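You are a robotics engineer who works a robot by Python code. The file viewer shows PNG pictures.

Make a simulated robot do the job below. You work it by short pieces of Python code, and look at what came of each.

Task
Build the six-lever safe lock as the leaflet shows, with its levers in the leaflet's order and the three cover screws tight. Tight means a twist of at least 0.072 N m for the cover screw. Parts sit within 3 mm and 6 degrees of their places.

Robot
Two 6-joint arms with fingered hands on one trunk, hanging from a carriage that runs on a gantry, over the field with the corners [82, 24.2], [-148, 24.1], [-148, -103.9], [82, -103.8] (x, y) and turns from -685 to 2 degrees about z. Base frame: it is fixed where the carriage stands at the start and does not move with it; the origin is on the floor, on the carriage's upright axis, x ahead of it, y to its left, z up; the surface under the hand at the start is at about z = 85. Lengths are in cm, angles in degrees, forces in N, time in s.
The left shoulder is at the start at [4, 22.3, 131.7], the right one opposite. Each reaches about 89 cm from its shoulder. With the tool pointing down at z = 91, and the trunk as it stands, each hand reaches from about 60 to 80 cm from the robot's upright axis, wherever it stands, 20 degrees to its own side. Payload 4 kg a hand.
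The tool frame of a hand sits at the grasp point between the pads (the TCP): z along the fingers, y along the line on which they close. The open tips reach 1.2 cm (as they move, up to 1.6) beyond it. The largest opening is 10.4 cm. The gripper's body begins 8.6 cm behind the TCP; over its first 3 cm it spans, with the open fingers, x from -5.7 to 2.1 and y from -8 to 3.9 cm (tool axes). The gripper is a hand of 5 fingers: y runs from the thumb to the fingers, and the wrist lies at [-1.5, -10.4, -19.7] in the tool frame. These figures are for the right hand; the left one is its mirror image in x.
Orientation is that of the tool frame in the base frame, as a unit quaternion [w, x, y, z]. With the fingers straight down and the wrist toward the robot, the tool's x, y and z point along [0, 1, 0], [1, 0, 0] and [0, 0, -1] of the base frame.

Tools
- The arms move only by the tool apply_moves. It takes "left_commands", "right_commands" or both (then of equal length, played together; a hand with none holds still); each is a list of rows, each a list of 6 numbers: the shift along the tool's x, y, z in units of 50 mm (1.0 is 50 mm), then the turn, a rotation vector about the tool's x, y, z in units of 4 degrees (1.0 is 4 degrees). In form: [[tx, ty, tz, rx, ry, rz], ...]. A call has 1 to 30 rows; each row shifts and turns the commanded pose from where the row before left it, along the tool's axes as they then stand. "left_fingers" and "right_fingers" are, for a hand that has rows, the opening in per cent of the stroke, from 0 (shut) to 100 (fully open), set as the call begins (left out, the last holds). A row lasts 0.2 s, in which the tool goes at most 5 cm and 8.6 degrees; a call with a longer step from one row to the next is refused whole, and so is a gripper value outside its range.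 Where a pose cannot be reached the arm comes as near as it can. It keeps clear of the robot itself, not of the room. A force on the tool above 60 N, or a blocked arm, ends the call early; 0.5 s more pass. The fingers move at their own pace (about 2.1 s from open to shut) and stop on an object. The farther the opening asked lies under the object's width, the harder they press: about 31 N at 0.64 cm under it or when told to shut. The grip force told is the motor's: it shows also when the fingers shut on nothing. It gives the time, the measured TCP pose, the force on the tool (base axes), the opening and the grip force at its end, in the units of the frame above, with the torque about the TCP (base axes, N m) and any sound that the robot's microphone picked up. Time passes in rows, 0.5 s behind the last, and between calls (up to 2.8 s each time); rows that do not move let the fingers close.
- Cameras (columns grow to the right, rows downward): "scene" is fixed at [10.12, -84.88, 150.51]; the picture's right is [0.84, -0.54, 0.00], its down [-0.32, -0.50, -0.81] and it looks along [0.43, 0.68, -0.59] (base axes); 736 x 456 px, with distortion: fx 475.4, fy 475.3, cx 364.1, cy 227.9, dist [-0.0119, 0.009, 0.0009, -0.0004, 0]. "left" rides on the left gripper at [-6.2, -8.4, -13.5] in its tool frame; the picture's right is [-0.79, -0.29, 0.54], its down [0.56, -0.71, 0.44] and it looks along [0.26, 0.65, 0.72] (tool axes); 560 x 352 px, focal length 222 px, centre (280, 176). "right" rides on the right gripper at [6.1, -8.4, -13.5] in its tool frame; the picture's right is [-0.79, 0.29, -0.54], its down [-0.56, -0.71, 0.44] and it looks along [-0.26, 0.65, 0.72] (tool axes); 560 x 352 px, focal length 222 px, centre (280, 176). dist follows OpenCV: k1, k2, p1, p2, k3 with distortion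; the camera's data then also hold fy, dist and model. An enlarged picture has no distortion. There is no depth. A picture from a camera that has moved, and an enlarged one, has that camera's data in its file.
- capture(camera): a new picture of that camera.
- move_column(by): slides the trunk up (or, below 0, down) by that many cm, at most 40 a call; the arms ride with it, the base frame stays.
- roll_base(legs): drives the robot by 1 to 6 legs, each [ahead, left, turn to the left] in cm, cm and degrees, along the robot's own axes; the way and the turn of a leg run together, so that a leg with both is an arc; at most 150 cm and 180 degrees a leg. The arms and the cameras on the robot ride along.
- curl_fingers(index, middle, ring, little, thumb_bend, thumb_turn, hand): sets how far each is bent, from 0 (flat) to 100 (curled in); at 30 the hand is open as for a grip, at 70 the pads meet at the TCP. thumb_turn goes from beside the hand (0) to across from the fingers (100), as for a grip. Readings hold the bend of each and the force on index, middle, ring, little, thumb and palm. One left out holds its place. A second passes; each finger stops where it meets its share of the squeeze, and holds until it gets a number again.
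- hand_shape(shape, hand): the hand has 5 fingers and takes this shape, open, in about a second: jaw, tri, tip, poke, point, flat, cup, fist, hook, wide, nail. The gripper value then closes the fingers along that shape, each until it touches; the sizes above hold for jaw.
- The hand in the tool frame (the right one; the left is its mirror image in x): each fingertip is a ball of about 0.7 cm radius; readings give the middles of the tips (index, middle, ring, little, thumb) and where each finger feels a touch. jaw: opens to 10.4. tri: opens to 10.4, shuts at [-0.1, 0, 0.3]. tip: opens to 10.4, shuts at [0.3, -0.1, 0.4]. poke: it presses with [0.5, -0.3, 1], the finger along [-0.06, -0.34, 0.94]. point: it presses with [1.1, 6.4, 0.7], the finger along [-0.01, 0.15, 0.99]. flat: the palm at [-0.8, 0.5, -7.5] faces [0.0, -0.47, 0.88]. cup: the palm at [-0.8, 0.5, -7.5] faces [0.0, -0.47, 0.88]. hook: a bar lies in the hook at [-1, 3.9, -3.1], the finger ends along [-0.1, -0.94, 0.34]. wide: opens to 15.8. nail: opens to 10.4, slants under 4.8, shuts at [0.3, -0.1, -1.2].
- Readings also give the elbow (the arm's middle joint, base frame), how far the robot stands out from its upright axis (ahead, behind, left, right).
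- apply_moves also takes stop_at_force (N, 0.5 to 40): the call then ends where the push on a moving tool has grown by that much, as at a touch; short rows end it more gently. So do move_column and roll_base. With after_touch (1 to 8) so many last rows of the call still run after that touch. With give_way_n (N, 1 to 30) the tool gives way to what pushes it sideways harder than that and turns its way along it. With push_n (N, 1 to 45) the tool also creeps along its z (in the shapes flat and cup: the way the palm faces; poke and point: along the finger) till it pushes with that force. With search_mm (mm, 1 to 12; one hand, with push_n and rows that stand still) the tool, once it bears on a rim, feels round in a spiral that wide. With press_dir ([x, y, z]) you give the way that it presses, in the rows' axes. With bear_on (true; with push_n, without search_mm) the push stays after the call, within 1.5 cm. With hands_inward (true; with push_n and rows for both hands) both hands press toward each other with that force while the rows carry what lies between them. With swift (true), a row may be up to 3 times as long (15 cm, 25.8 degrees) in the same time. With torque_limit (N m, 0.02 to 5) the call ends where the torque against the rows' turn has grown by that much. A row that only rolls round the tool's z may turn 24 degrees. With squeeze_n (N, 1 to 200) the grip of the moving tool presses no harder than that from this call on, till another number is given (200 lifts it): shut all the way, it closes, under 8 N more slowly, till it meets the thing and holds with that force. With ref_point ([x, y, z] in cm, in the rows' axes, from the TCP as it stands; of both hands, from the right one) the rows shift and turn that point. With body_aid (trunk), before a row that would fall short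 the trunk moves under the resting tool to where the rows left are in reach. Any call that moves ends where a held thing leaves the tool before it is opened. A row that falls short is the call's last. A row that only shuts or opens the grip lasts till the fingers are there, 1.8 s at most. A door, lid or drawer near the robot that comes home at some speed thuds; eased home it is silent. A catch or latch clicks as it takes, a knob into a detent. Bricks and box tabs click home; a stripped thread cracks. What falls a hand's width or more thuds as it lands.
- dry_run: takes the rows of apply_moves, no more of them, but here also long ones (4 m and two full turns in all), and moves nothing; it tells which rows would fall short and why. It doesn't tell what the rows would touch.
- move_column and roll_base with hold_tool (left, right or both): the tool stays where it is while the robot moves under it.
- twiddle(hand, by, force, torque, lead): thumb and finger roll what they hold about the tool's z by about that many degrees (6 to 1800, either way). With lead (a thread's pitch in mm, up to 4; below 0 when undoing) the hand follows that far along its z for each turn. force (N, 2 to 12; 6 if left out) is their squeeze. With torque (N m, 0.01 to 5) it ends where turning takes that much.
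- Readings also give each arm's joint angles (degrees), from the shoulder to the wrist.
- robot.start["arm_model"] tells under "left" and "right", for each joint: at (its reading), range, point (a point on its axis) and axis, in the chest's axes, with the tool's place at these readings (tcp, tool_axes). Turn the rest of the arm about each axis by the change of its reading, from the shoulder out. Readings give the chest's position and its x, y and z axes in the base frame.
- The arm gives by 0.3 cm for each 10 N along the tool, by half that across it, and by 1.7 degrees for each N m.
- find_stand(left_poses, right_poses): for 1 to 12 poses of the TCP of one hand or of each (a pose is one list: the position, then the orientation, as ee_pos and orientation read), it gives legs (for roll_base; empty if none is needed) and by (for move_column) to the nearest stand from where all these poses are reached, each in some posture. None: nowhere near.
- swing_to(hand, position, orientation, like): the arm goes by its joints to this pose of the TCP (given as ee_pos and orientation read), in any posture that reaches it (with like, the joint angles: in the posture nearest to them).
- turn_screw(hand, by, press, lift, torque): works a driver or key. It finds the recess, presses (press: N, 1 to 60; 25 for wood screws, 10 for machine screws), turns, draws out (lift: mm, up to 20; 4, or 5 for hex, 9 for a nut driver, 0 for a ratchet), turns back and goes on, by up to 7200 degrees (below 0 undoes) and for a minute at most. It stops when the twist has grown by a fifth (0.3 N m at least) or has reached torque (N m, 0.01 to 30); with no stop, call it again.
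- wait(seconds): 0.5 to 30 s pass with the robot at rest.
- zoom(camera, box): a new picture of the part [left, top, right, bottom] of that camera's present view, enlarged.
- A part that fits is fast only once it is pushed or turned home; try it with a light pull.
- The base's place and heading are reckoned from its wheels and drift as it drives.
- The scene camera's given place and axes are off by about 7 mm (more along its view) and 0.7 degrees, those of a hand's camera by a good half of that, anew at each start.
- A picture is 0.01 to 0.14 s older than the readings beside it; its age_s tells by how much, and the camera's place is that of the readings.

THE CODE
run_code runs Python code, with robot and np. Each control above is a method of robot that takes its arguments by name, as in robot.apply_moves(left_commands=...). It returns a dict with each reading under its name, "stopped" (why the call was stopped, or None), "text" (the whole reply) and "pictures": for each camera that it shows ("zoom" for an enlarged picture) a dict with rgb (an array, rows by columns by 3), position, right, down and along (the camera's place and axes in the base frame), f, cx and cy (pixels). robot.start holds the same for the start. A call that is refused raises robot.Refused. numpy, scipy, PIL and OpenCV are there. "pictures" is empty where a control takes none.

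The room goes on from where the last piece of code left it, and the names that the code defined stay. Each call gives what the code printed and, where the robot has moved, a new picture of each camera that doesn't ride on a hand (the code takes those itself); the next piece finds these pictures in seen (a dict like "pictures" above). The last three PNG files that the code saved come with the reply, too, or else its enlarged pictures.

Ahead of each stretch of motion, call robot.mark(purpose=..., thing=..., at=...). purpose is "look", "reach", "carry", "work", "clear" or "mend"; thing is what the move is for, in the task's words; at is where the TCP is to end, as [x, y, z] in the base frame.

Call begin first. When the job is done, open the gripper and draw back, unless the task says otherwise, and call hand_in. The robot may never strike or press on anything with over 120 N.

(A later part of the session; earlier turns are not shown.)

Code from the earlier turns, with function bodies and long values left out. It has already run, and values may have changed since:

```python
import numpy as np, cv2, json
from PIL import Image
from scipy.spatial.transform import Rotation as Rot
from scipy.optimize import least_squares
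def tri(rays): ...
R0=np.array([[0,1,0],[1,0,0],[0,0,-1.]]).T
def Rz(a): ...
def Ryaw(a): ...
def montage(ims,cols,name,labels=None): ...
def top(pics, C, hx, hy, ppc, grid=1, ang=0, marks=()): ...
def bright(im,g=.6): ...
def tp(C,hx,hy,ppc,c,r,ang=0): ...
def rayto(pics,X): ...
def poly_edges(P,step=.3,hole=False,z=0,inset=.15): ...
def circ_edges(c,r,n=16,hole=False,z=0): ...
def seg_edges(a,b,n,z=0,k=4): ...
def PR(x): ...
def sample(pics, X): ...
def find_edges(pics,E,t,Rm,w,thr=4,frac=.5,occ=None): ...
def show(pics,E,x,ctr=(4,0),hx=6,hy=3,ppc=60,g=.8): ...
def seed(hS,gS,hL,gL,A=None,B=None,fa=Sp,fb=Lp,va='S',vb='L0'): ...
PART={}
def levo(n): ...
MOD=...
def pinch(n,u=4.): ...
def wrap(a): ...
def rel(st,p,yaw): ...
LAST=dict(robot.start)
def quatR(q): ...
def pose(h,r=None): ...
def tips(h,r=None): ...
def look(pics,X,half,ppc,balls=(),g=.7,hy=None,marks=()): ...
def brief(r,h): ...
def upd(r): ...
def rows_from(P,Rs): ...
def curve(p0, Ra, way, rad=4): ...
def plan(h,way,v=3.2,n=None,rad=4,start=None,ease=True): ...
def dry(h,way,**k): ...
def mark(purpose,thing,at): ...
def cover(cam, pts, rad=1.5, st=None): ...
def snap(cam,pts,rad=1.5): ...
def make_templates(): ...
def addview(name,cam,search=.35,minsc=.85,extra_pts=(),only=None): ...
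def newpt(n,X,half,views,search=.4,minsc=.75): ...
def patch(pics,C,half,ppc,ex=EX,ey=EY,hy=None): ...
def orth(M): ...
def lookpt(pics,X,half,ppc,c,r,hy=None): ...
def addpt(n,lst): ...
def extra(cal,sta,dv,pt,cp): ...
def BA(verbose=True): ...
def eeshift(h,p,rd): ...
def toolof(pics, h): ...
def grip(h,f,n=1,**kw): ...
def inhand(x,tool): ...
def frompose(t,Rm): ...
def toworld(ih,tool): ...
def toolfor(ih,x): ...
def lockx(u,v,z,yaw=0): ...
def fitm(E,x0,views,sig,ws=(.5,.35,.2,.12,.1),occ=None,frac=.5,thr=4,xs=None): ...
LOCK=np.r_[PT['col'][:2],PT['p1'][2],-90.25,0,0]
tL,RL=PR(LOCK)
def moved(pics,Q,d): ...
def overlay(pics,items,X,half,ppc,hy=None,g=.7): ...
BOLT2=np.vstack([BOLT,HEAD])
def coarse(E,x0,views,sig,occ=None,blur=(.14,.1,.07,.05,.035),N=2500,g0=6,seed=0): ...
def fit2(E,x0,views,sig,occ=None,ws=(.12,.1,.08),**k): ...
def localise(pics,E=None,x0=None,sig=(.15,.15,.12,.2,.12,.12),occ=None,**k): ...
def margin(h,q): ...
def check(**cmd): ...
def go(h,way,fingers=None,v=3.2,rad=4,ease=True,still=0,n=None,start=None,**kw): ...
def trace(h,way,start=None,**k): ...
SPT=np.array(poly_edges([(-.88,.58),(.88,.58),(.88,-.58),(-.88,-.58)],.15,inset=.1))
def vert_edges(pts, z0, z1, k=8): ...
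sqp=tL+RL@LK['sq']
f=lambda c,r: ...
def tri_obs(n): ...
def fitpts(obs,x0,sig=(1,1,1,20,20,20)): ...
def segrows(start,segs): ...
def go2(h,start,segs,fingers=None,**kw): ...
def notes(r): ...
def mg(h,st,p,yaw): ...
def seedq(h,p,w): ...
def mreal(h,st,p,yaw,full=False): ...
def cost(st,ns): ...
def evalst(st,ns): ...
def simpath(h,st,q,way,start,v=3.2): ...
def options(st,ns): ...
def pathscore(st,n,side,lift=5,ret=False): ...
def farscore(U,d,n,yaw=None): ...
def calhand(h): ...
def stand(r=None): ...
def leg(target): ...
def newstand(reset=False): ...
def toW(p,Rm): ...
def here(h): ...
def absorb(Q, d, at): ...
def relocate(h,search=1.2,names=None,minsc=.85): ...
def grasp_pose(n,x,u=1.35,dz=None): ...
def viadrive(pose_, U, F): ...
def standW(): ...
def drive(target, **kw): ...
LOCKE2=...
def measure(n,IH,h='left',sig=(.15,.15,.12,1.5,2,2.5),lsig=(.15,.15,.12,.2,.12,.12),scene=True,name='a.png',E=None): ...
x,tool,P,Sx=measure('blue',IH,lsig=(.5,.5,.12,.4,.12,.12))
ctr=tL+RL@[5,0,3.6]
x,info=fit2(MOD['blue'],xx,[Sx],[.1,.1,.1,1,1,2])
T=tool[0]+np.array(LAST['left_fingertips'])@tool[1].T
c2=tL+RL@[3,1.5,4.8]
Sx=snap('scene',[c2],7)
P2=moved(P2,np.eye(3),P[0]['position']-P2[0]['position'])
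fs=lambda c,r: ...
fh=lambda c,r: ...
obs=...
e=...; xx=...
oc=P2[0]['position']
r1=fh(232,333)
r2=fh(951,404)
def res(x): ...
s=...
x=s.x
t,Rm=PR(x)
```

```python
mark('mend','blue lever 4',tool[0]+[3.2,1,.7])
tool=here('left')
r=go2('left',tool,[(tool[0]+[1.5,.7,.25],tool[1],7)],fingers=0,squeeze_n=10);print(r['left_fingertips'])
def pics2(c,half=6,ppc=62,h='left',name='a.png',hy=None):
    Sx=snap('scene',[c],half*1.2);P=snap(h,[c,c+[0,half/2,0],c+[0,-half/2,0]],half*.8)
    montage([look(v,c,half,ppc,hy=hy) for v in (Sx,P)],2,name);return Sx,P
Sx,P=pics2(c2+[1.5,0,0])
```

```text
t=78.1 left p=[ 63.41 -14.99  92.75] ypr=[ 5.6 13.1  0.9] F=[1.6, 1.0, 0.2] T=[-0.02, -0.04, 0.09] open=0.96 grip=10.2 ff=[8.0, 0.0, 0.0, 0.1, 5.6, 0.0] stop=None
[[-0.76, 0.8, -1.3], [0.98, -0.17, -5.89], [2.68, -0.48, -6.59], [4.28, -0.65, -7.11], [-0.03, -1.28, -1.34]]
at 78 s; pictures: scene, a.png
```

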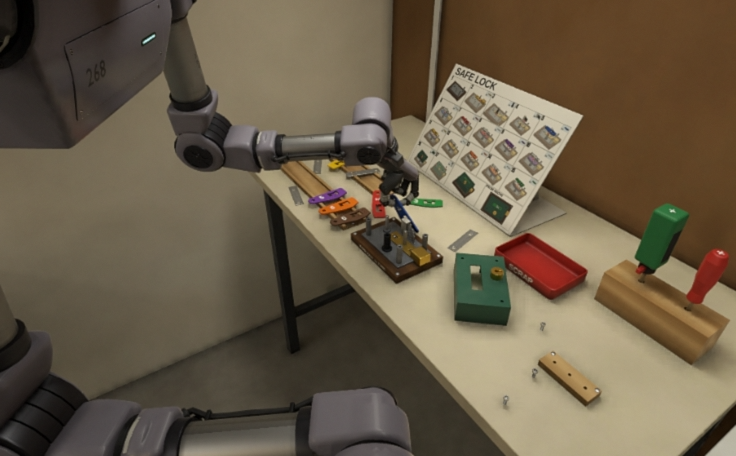

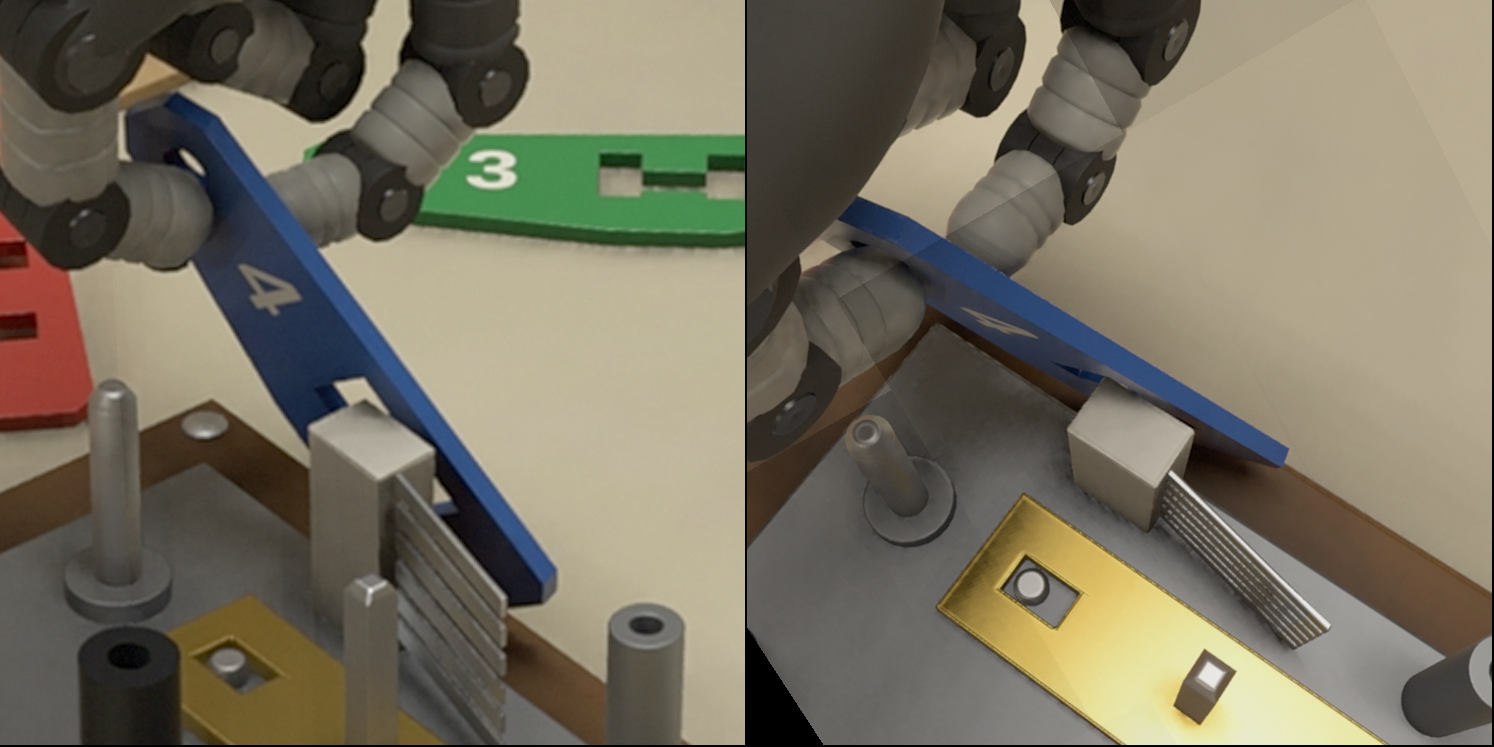

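```python
tool=here('left');mark('mend','blue lever 4',tool[0]+[3.2,.6,1])
r=go2('left',tool,[(tool[0]+[1.8,.4,.35],tool[1],9),(tool[0]+[3.4,.7,1.0],tool[1],5)],fingers=0,squeeze_n=12);print(r['left_fingertips'])
c3=c2+[3.5,0,0];Sx,P=pics2(c3)
```

```text
t=81.4 left p=[ 66.75 -14.23  93.59] ypr=[ 5.4 13.2  0.9] F=[0.0, -0.1, -1.2] T=[0.01, -0.06, -0.01] open=0.04 grip=12.3 ff=[8.9, 0.0, 0.0, 0.1, 8.4, 0.0] stop=None
[[-0.58, 0.37, -1.16], [0.98, -0.17, -5.89], [2.68, -0.48, -6.59], [4.28, -0.65, -7.11], [0.06, -0.89, -1.28]]
at 81 s; pictures: scene, a.png
```

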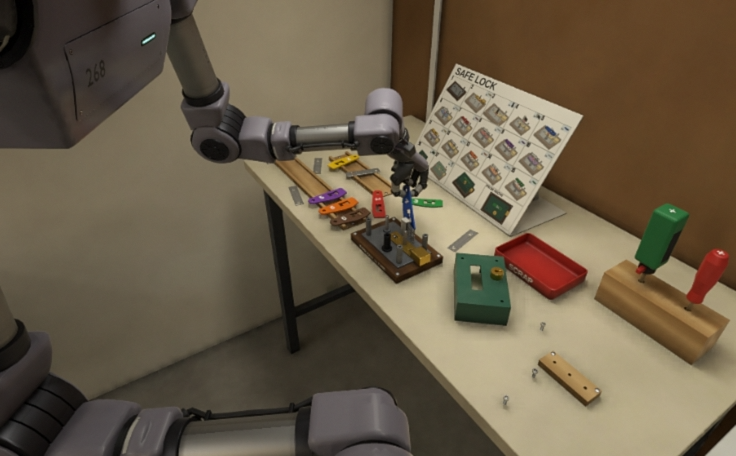

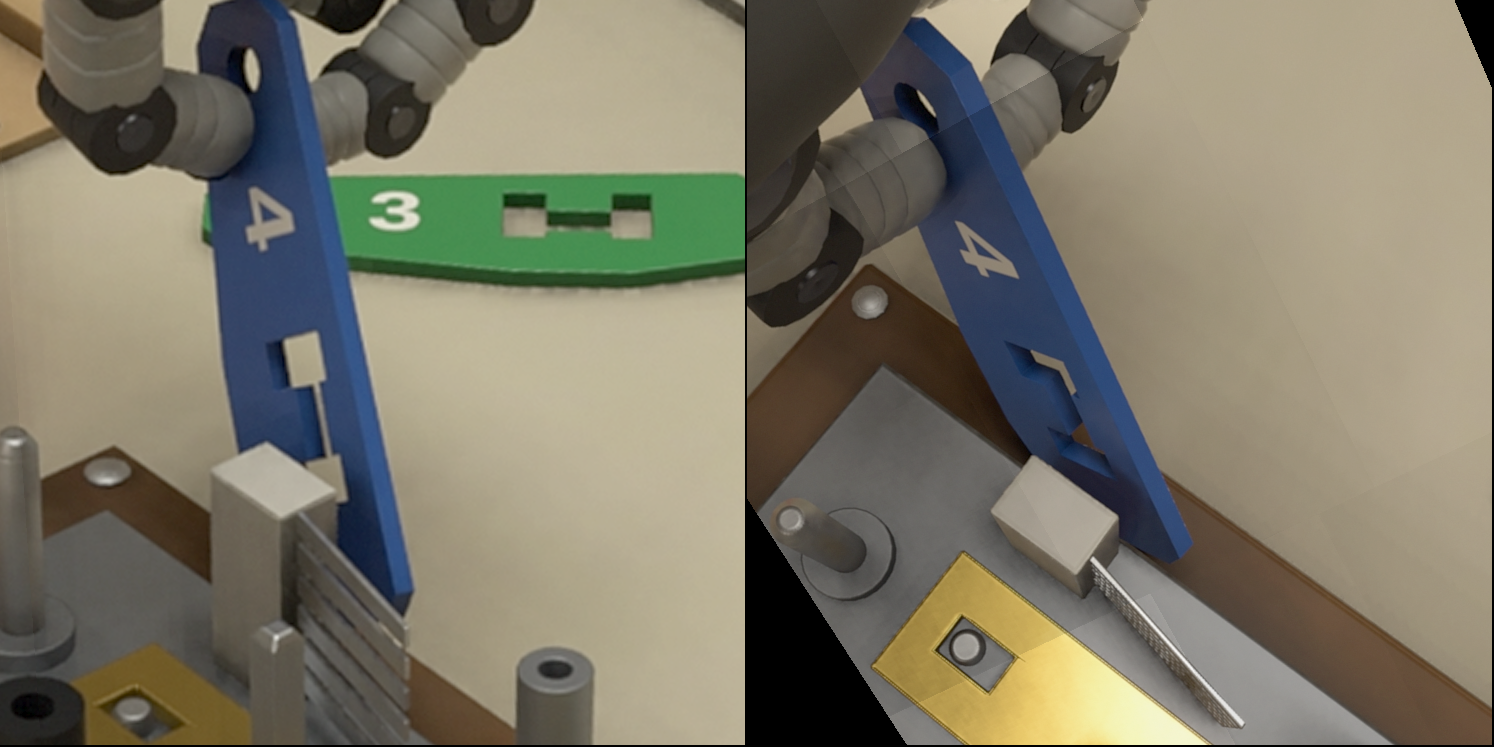

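```python
Pl=snap('left',[tL+RL@[u,v,z] for u in(0,4,8,12) for v in(-4,2) for z in(0,4)]+[c3,c3+[0,3,3]],2.5);p_old=P[0]['position'].copy()
P0=P;Pl,Q,d=localise(Pl,LOCKE2);tool=toolof(Pl,'left')
fs=lambda c,r:rayto(Sx,lookpt(Sx,c3,6,62,c,r))
def fh(c,r):o,dd=rayto(P0,lookpt(P0,c3,6,62,c-747,r));return Q@o+d,Q@dd
obs=[((0,0,0),fs(243,72)),((2.35,0,0),fs(268,219)),((4.37,-.76,0),fs(266,343)),((4.37,.76,0),fs(317,332)),((8.7,1.52,0),fs(392,596)),((0,0,0),fh(916,105)),((2.35,0,0),fh(986,252)),((4.37,-.76,0),fh(1003,340)),((7.15,.76,0),fh(1110,476)),((8.7,1.52,0),fh(1177,556))]
xx,e=fitpts(obs,np.r_[tool[0]+[0,1,2],-100,55,90],(2,2,2,40,40,60));print(xx,e)
x=xx;t,Rm=PR(x);IH=inhand(x,tool)
T=tool[0]+np.array(LAST['left_fingertips'])@tool[1].T
print('tips in lever frame',(T[0]-t)@Rm,(T[4]-t)@Rm,'normal',Rm[:,2],'u',Rm[:,0],'in hand',IH)
print([(t+Rm@[u,v,0]).round(2).tolist() for u,v in levo('blue')])
montage([overlay(v,[(MOD['blue'],x)],c3,6,62) for v in (Sx,Pl)],2,'a.png')
```

```text
localise [-0.003 -0.065 -0.242  0.105  0.071  0.001] {'n': 206, 'inl': 175, 'med': 0.009, 'sd': array([0.01, 0.01, 0.02, 0.08, 0.1 , 0.1 ])}
[  67.031  -14.151   95.776 -113.09    52.304   68.065] [0.039 0.042 0.05  0.008 0.082 0.099 0.057 0.026 0.13  0.091]
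tips in lever frame [ 1.043 -0.058 -0.733] [ 0.727 -0.322  0.624] normal [-0.969  0.092  0.228] u [-0.24  -0.562 -0.791] in hand (array([ 0.08 , -0.248, -2.06 ]), array([[-0.548, -0.816,  0.185],
       [-0.107, -0.151, -0.983],
       [ 0.83 , -0.558, -0.004]]))
[[67.34, -13.99, 97.04], [67.24, -14.77, 96.91], [65.03, -20.29, 89.75], [64.9, -20.21, 89.18], [64.77, -18.21, 87.8], [65.29, -16.23, 89.24], [65.82, -15.0, 90.97], [67.11, -12.85, 95.59], [67.28, -13.0, 96.36]]
at 81 s; pictures: a.png
```

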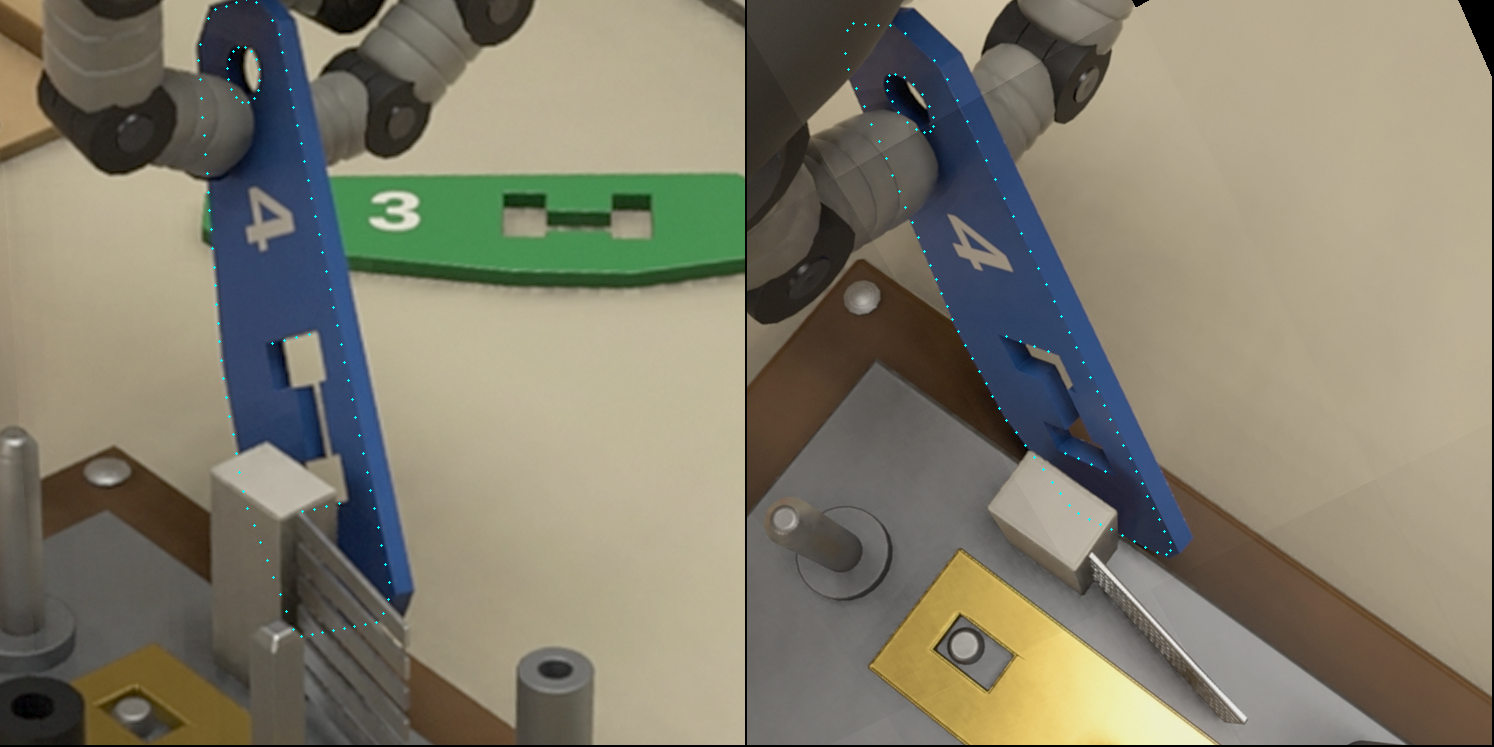

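```python
pin_t=np.array([-.26,-.26,-1.22])   # pinch point in the tool frame
n_now=Rm[:,2];n_want=np.array([-np.cos(np.radians(21)),0,np.sin(np.radians(21))])
ax=np.cross(n_now,n_want);Qr=Rot.from_rotvec(ax/np.linalg.norm(ax)*np.arccos(n_now@n_want)).as_matrix();Rt=Qr@tool[1]
print(Rot.from_matrix(Rt@R0.T).as_euler('ZYX',degrees=True))
up=np.array([np.sin(np.radians(21)),0,np.cos(np.radians(21))]);base=np.array([70.3,-21.6,85.05])
Lc=np.hypot(9.14-.9,1.12);cor=(Qr@Rm)@np.array([9.14-.9,-1.32+.2,0]);a0=np.arcsin(-(cor@up)/Lc);print(np.degrees(a0),Lc)
def pinchpose(p):return p-Rt@pin_t,Rt
arc=[base+up*Lc*np.sin(a)+np.array([0,1,0])*Lc*np.cos(a) for a in np.linspace(a0,np.arcsin(2.0/Lc),5)]
print(np.array(arc))
p_now=tool[0]+tool[1]@pin_t
mark('mend','blue lever 4',pinchpose(arc[-1])[0])
r=go('left',[pinchpose(p_now+[4,-.5,.5]),pinchpose(arc[0]+[0,0,1.6]),pinchpose(arc[0]+[0,0,.3])],start=tool,v=1.6,rad=2)
tool=here('left')
r=go2('left',tool,[pinchpose(arc[0])+(2,)]+[pinchpose(a)+(4,) for a in arc[1:]],fingers=0,squeeze_n=9,stop_at_force=6);print(r['left_fingertips'])
c3=np.array([71,-17,87.]);Sx,P=pics2(c3,7,54)
```

```text
[11.395 20.396  3.929]
63.70342407955529 8.315768154536297
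[[ 72.972 -17.916  92.01 ]
 [ 72.624 -16.396  91.105]
 [ 72.168 -15.12   89.916]
 [ 71.623 -14.149  88.497]
 [ 71.017 -13.528  86.917]]
t=84.2 left p=[ 72.71 -17.49  90.98] ypr=[11.  20.6  4. ] F=[-0.3, -0.8, -0.2] T=[0.03, 0.05, -0.02] open=0.03 grip=11.7 ff=[9.2, 0.3, 0.0, 0.0, 9.2, 0.0] stop=None

t=88.3 left p=[ 70.76 -13.08  85.67] ypr=[11.  20.6  4. ] F=[0.2, 0.4, 0.0] T=[0.0, 0.02, -0.02] open=0.12 grip=8.3 ff=[6.5, 0.0, 0.0, 0.0, 6.7, 0.0] stop=None
[[-0.58, 0.36, -1.36], [0.98, -0.17, -5.89], [2.68, -0.48, -6.59], [4.28, -0.65, -7.11], [-0.03, -1.07, -1.31]]
at 88 s; pictures: scene, a.png
```

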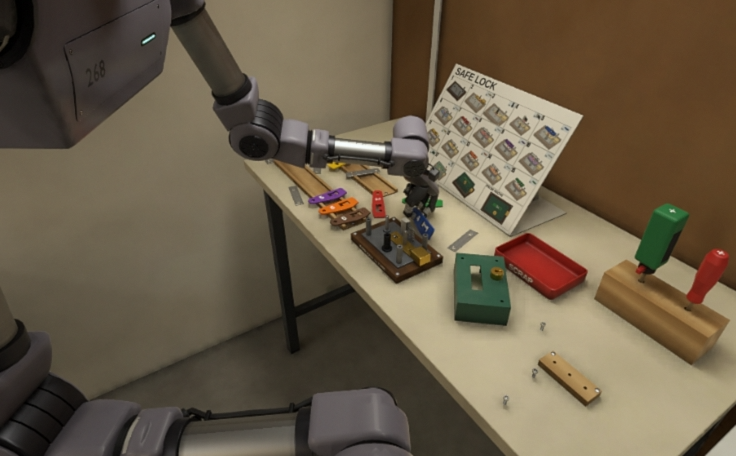

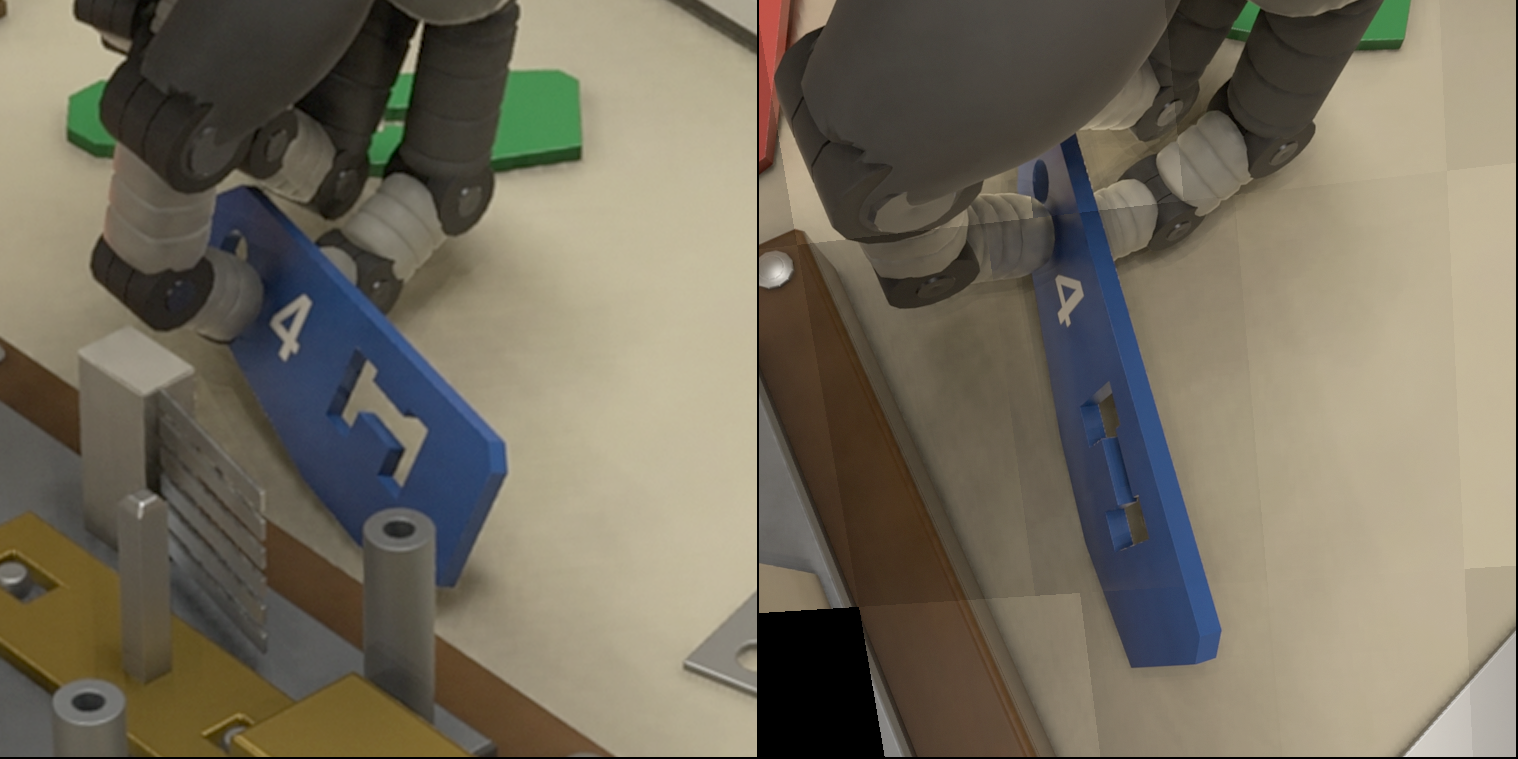

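```python
tool=here('left');mark('mend','blue lever 4',tool[0]+[2.9,0,0])
r=go2('left',tool,[(tool[0]+[.3,0,0],tool[1],3),(tool[0]+[2.9,0,0],tool[1],8)],fingers=20);print(r['left_fingertips'])
Sx,P=pics2(c3+[1.5,0,-1],7,54)
```

```text
t=90.9 left p=[ 73.78 -13.19  85.77] ypr=[11.1 20.7  3.9] F=[-0.5, -0.2, -0.1] T=[-0.02, 0.01, 0.02] open=2.04 grip=0.1 ff=[0.0, 0.0, 0.0, 0.1, 0.0, 0.0] stop=None
[[-0.71, 1.65, -1.11], [1.08, -0.27, -4.68], [2.61, -0.76, -5.49], [4.11, -1.0, -6.18], [-0.01, -1.86, -1.34]]
at 91 s; pictures: scene, a.png
```

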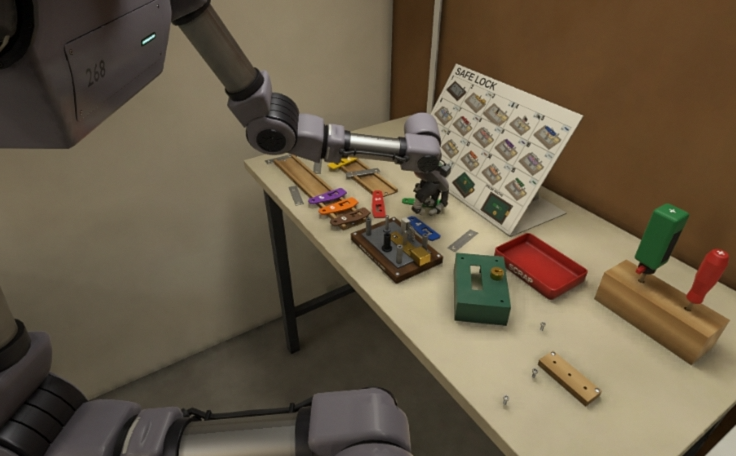

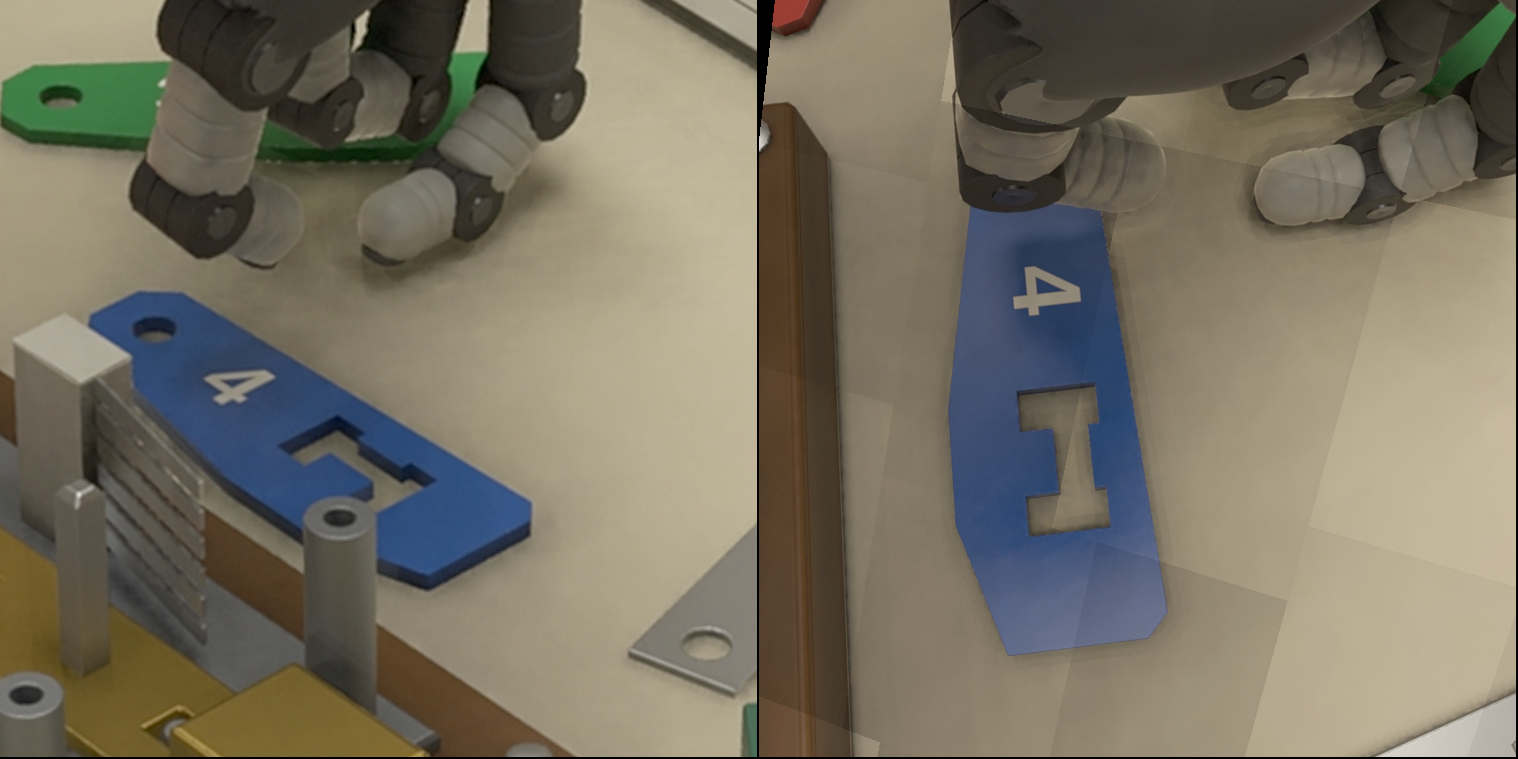

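```python
Pl=snap('left',[tL+RL@[u,v,z] for u in(0,4,8,12) for v in(-4,2,6,10) for z in(-2,3)],2.5);Sx=snap('scene',[c3,tL+RL@[5,0,2]],9)
Pl,Q,d=localise(Pl,LOCKE2);tool=toolof(Pl,'left')
x,info=fit2(MOD['blue'],[71.2,-12.7,85.4,-90,0,0],[Pl,Sx],[.5,.5,.02,4,.05,.05]);print(x,info);PART['blue']=x
xsb,info=fit2(SPT,np.r_[sqp[:2],91.3,-90,0,0],[Sx,Pl],[.1,.1,.05,5,.5,.5]);print('block',xsb,info)
xb,info=fit2(BOLT2,lockx(6.67,.02,.4),[Sx],[.15,.1,.01,1,.1,.1]);print('bolt',(xb[:3]-tL)@RL,xb[3:],info)
T=tool[0]+np.array(LAST['left_fingertips'])@tool[1].T
X=c3+[1.5,0,-1];Sx0=Sx
o,dd=rayto(Sx,lookpt(Sx,X,7,54,203,487));print('leaf tip',(o+dd*(91.24-o[2])/dd[2]-tL)@RL)
P0=snap('left',[X],4)
for nm,s_,h_ in (('thumb DIP',(228,217),(1012-759,193)),('index DIP',(488,212),(1380-759,211))):
    Y,e=tri([rayto(Sx,lookpt(Sx,X,7,54,*s_)),rayto(P0,lookpt(P0,X,7,54,*h_))]);tl=toolof(P0,'left');print(nm,(Y-tl[0])@tl[1],e)
t3,R3=PR(np.r_[xsb[:3],LOCK[3],0,0])
montage([overlay(v,[(MOD['blue'],x),(SPT,xsb)],tL+RL@[4,5,1],8,47) for v in (Sx,Pl)],2,'a.png')
```

```text
localise [ 0.118 -0.    -0.038  0.03   0.005 -0.002] {'n': 6, 'inl': 6, 'med': 0.003, 'sd': array([0.06, 0.15, 0.11, 0.2 , 0.12, 0.12])}
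[ 70.924 -12.448  85.486 -90.446  -0.029   0.002] {'n': 189, 'inl': 149, 'med': 0.029, 'sd': array([0.01, 0.01, 0.01, 0.16, 0.05, 0.05])}
block [ 64.153 -18.401  91.312 -88.723   0.034   0.107] {'n': 36, 'inl': 36, 'med': 0.008, 'sd': array([0.04, 0.05, 0.04, 1.48, 0.44, 0.47])}
bolt [6.651 0.006 0.4  ] [-90.347  -0.004  -0.009] {'n': 105, 'inl': 88, 'med': 0.016, 'sd': array([0.01, 0.02, 0.01, 0.15, 0.08, 0.1 ])}
leaf tip [7.826 1.761 3.825]
thumb DIP [-0.611 -4.172 -2.048] [0.030743714318655142, 0.03074371431865904]
index DIP [-1.659  3.205 -1.588] [0.06870076069931892, 0.06870076069930664]
at 91 s; pictures: a.png
```

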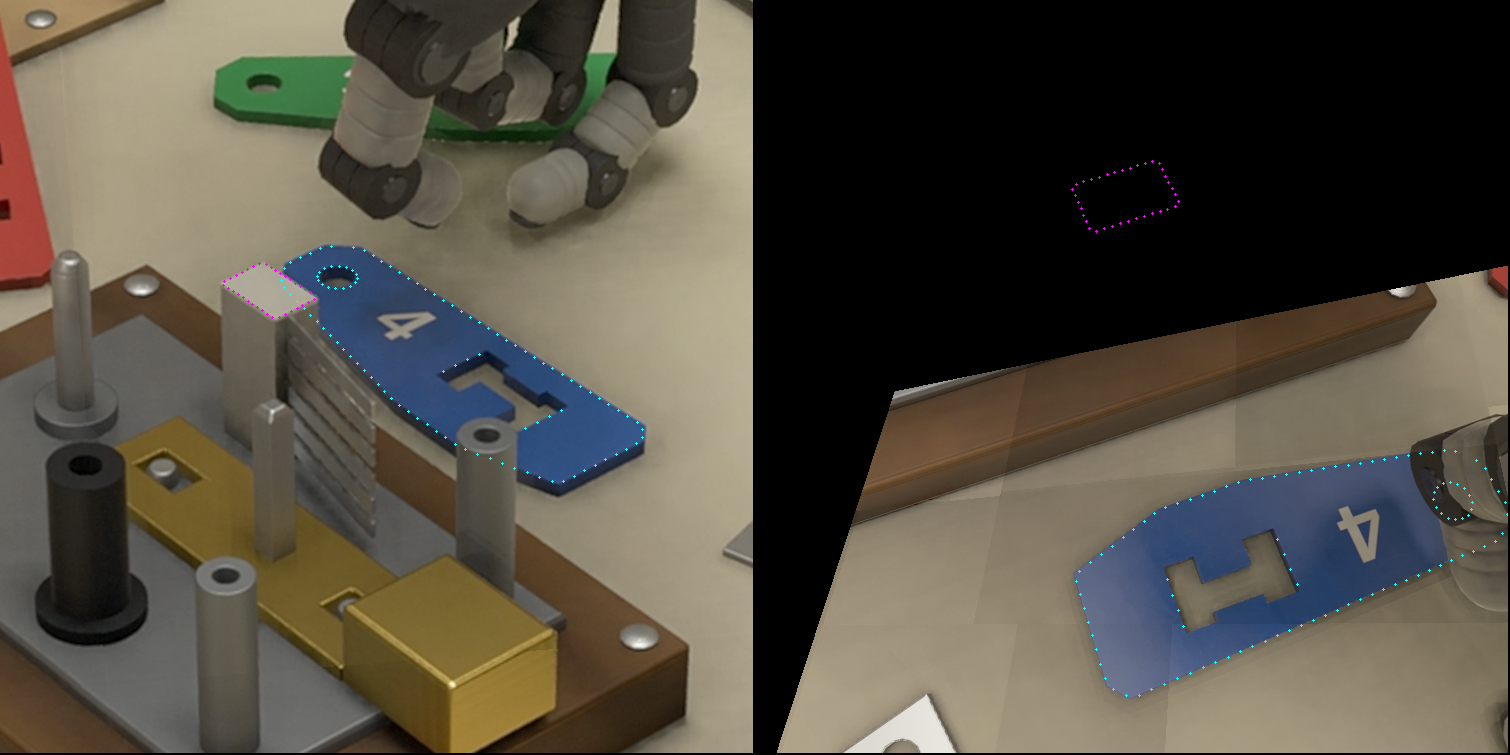

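```python
x,info=fit2(MOD['blue'],np.r_[x[:2],85.4,x[3:]],[Sx],[.2,.2,.005,2,.05,.05]);print(x,info);PART['blue']=x
t,Rm=PR(x);tool=here('left');Rr=Ryaw(0)
thumb_xy=(t+Rm@[3.0,-1.82-.78-.2,0])[:2];print(thumb_xy)
pr=np.r_[thumb_xy+[5.2,0],89.2]
mark('mend','blue lever 4',pr)
r=go('left',[(tool[0]+[0,0,3.2],Rot.from_euler('ZYX',[6,10,2],degrees=True).as_matrix()@R0),(pr,Rr)],start=tool,v=1.5,rad=1.5,fingers=85,still=1);print(r['left_fingertips'])
Sx,P=pics2(np.r_[thumb_xy,88],6,62)
```

```text
[ 71.036 -12.353  85.4   -90.365  -0.016   0.01 ] {'n': 99, 'inl': 90, 'med': 0.016, 'sd': array([0.02, 0.02, 0.  , 0.19, 0.05, 0.05])}
[ 68.217 -15.335]
t=92.9 left p=[ 73.34 -15.08  89.11] ypr=[ 0.2 -0.3  0.2] F=[-0.2, -0.3, -0.4] T=[-0.01, -0.01, 0.03] open=8.75 grip=0.1 ff=[0.0, 0.1, 0.1, 0.0, 0.1, 0.0] stop=None

[[-0.97, 4.99, 0.44], [1.08, -0.27, -4.68], [2.61, -0.76, -5.49], [4.11, -1.0, -6.18], [-0.06, -5.25, 0.26]]
at 93 s; pictures: scene, a.png
```

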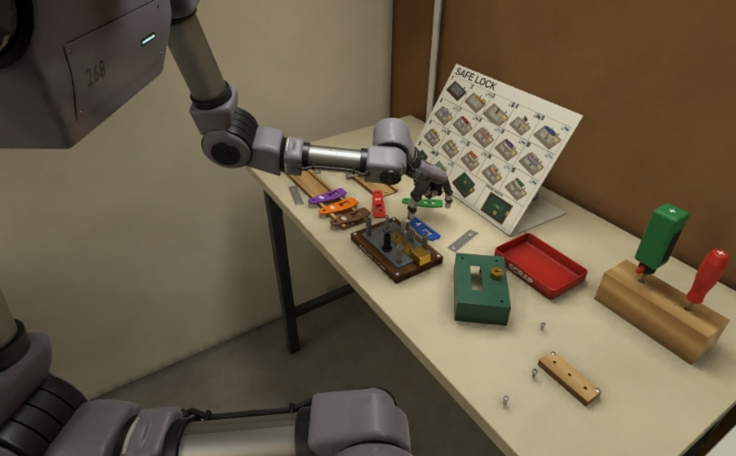

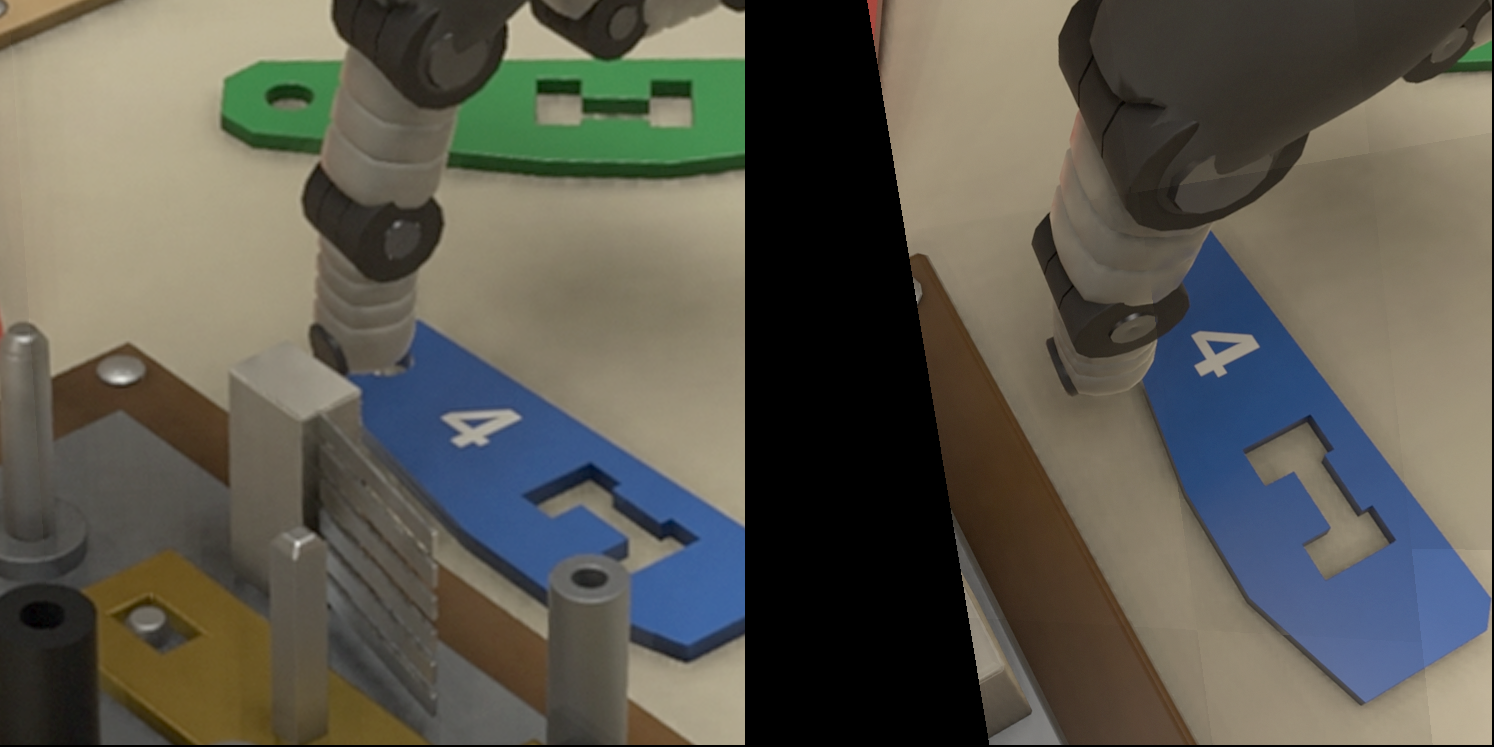

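```python
tool=here('left');p1=np.r_[thumb_xy+[5.25,0.05],86.27]
mark('mend','blue lever 4',p1+[2.3,0,0])
r=go2('left',tool,[(p1+[0,0,.6],Rr,5),(p1,Rr,2),(p1+[2.35,0,0],Rr,6)],stop_at_force=4)
Sx=snap('scene',[[73,-16,85.4]],8)
x,info=fit2(MOD['blue'],x+[2.1,0,0,-3,0,0],[Sx],[.6,.4,.005,6,.05,.05]);print(x,info);PART['blue']=x
Image.fromarray(overlay(Sx,[(MOD['blue'],x)],np.array([73,-16,85.4]),7,60)).save('a.png')
```

```text
t=96.0 left p=[ 75.82 -15.33  86.49] ypr=[-0.3  0.2 -0.3] F=[0.1, 0.0, 1.7] T=[0.01, 0.06, -0.02] open=9.02 grip=0.0 ff=[0.0, 0.1, 0.1, 0.0, 1.1, 0.1] stop=None
[  73.157  -12.708   85.4   -100.436   -0.006    0.017] {'n': 79, 'inl': 68, 'med': 0.014, 'sd': array([0.02, 0.02, 0.  , 0.23, 0.05, 0.05])}
at 96 s; pictures: scene, a.png
```

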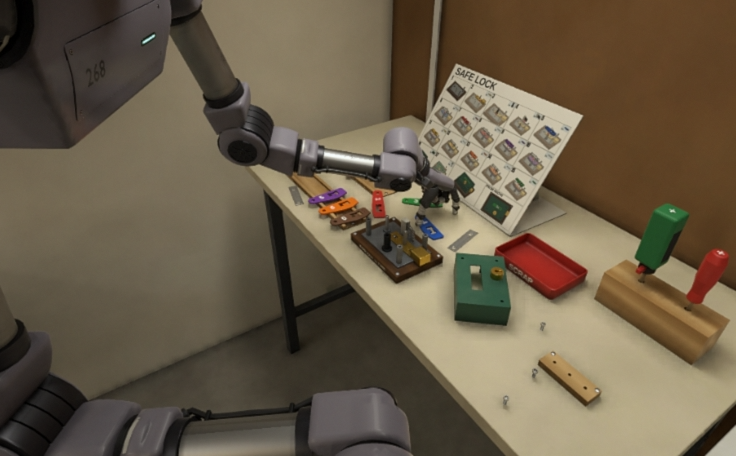

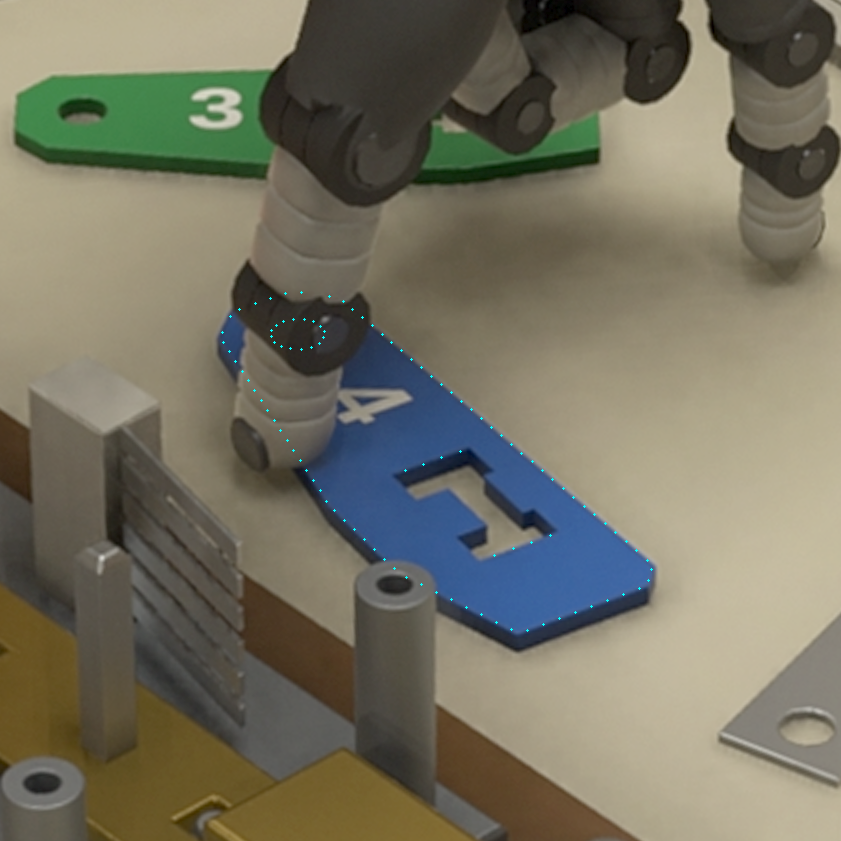

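```python
NAIL=np.array([-.42,-.1,-.5])
pg,Rg,w=grasp_pose('blue',x,u=1.4);tool=here('left');print(pg,tool[0])
mark('reach','blue lever 4',pg)
r=go('left',[(tool[0]+[-.3,0,1.3],tool[1]),(pg+[0,0,2.2],Rg)],start=tool,n=7,rad=.8,fingers=36);print(r['left_fingertips'])
def locpart(n,x,sig=(.25,.25,.1,.3,.1,.1),h='left',pts=None):
    # place the hand camera against a part whose world pose is known
    t,Rm=PR(x);P=snap(h,[t+Rm@[u,0,0] for u in(0,3,6,9)],3);P,Q,d=localise(P,MOD[n],x,sig=sig);return P,toolof(P,h)
P,tool=locpart('blue',x);print(tool[0],here('left')[0])
r=go2('left',tool,[(pg+[0,0,.6],Rg,4),(pg+[0,0,-.3],Rg,5)],stop_at_force=2.5);print(r['left_fingertips'])
P,tool=locpart('blue',x);print(tool[0],inhand(x,tool)[0])
r=grip('left',0,n=3,squeeze_n=6,push_n=3)
t,Rm=PR(x);c4=t+Rm@[2.5,0,0];Sx,P=pics2(c4,4.5,83)
```

```text
[ 72.908 -13.652  84.551] [ 75.772 -15.442  86.42 ]
t=97.8 left p=[ 72.9  -13.43  86.63] ypr=[-6.3 -0.1  0.3] F=[0.4, 0.3, -0.1] T=[0.01, 0.01, 0.02] open=3.68 grip=0.2 ff=[0.1, 0.0, 0.0, 0.0, 0.1, 0.0] stop=None

[[-0.78, 2.45, -1.21], [0.99, -0.41, -4.72], [2.64, -0.66, -5.44], [4.31, -1.02, -6.15], [-0.01, -2.63, -1.25]]
localise [-0.144 -0.044  0.107  0.159 -0.026  0.016] {'n': 100, 'inl': 96, 'med': 0.009, 'sd': array([0.02, 0.01, 0.03, 0.16, 0.1 , 0.1 ])}
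[ 73.11  -13.479  86.602] [ 72.91  -13.549  86.67 ]
t=99.9 left p=[ 72.94 -13.78  84.46] ypr=[-6.1 -0.1 -0.2] F=[0.8, 0.9, 1.4] T=[-0.02, -0.07, 0.04] open=3.78 grip=0.1 ff=[1.8, 0.0, 0.0, 0.1, 0.2, 0.0] stop=None
[[-0.78, 2.45, -1.21], [0.99, -0.41, -4.72], [2.64, -0.66, -5.44], [4.31, -1.02, -6.15], [-0.01, -2.63, -1.25]]
localise [-0.195 -0.005  0.036  0.12  -0.012  0.006] {'n': 96, 'inl': 89, 'med': 0.005, 'sd': array([0.03, 0.01, 0.03, 0.16, 0.1 , 0.1 ])}
[ 72.972 -13.729  84.382] [ 1.032  0.077 -1.021]
t=101.0 left p=[ 72.99 -13.79  84.44] ypr=[-6.1  0.1 -0.2] F=[0.7, -0.6, 2.6] T=[-0.02, 0.01, 0.01] open=2.5 grip=5.2 ff=[3.2, 0.0, 0.0, 0.1, 1.9, 0.1] stop=None
tips [[-0.67, 1.77, -1.21], [0.99, -0.41, -4.72], [2.64, -0.66, -5.44], [4.26, -0.92, -6.23], [-0.08, -2.16, -1.26]]
at 101 s; pictures: scene, a.png
```

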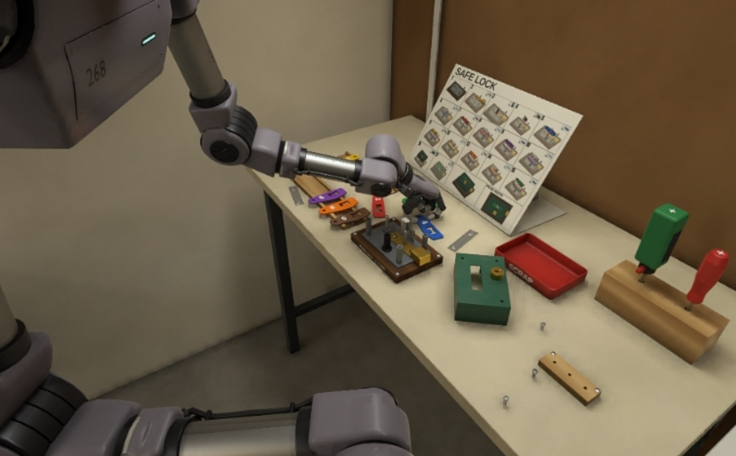

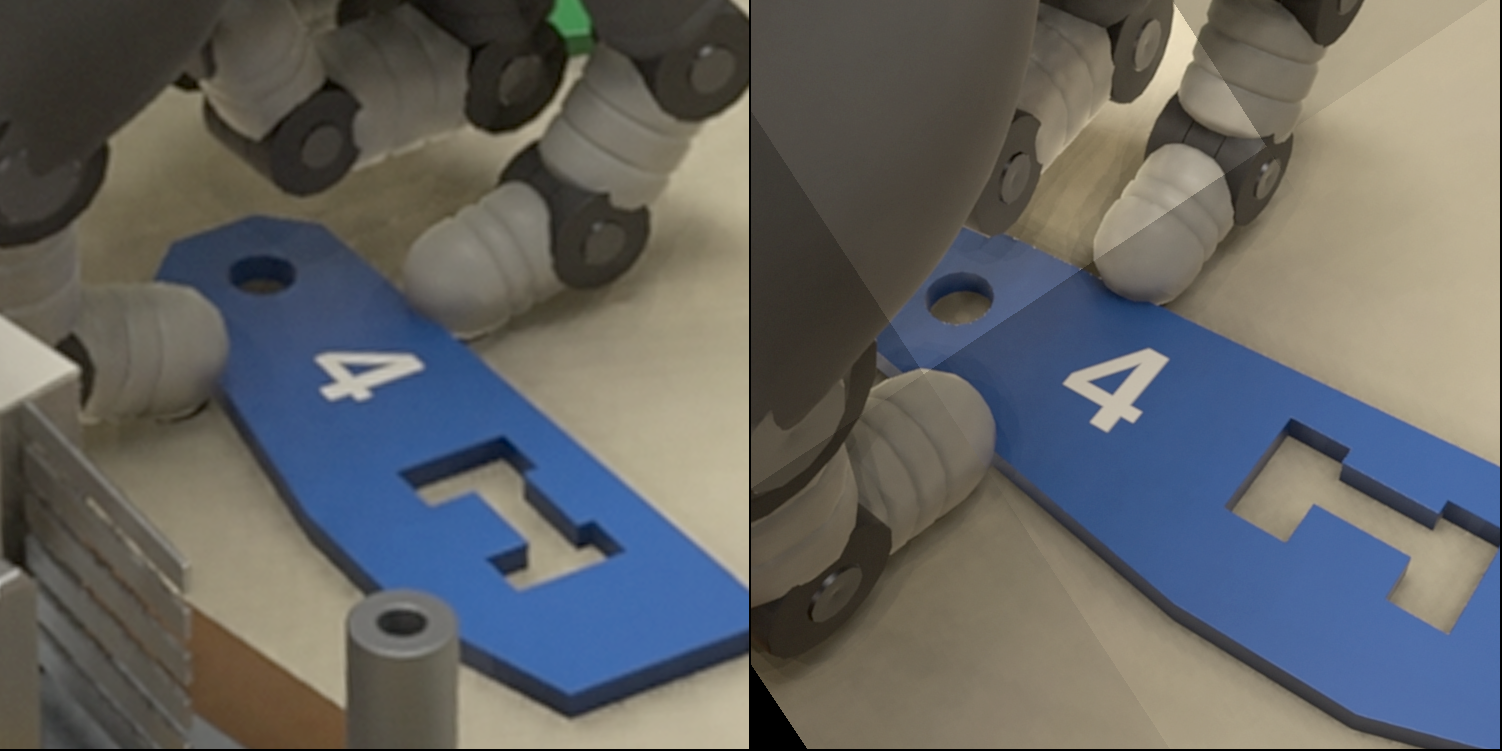

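```python
IH=inhand(x,tool);mark('carry','blue lever 4',tool[0]+[0,0,2.4])
r=go2('left',tool,[(tool[0],tool[1],2),(tool[0]+[0,0,2.4],tool[1],3),(tool[0]+[0,0,2.4],tool[1],1)],fingers=0,squeeze_n=7);print(r['left_fingertips'])
def held(n,IH,h='left',sig=(.2,.2,.2,3,6,5),scene=True,name='a.png'):
    tl=here(h);x0=toworld(IH,tl);t,Rm=PR(x0);c=t+Rm@[3.5,0,0]
    P=snap(h,[t+Rm@[u,0,0] for u in(0,3,6,9)],3);Sx=snap('scene',[c],7);tool=toolof(P,h)
    x,info=fit2(MOD[n],toworld(IH,tool),[P,Sx] if scene else [P],sig);I2=inhand(x,tool)
    print('world',x.round(2),info);print('in hand',I2[0],Rot.from_matrix((Rz(90)@R0).T@np.eye(3)).as_euler('ZYX',degrees=True)[:0],Rot.from_matrix(R0@I2[1]).as_euler('ZYX',degrees=True).round(1))
    montage([overlay(v,[(MOD[n],x)],c,6,62) for v in (Sx,P)],2,name);return x,I2,tool
x,IH,tool=held('blue',IH)
```

```text
t=102.4 left p=[ 72.81 -13.66  86.83] ypr=[-6.1 -0.  -0.2] F=[0.4, 0.3, 0.3] T=[0.01, 0.0, 0.0] open=2.2 grip=7.0 ff=[5.8, 0.0, 0.0, 0.1, 5.7, 0.0] stop=None
[[-0.67, 1.63, -1.14], [1.02, -0.23, -5.75], [2.67, -0.35, -6.38], [4.31, -0.81, -6.97], [-0.02, -2.12, -1.33]]
world [  72.89  -12.81   87.8  -101.75    7.85   -1.17] {'n': 192, 'inl': 140, 'med': 0.028, 'sd': array([0.02, 0.01, 0.02, 0.2 , 0.18, 0.48])}
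in hand [ 0.927  0.024 -1.065] [] [-95.7   8.   -1.1]
at 102 s; pictures: scene, a.png
```

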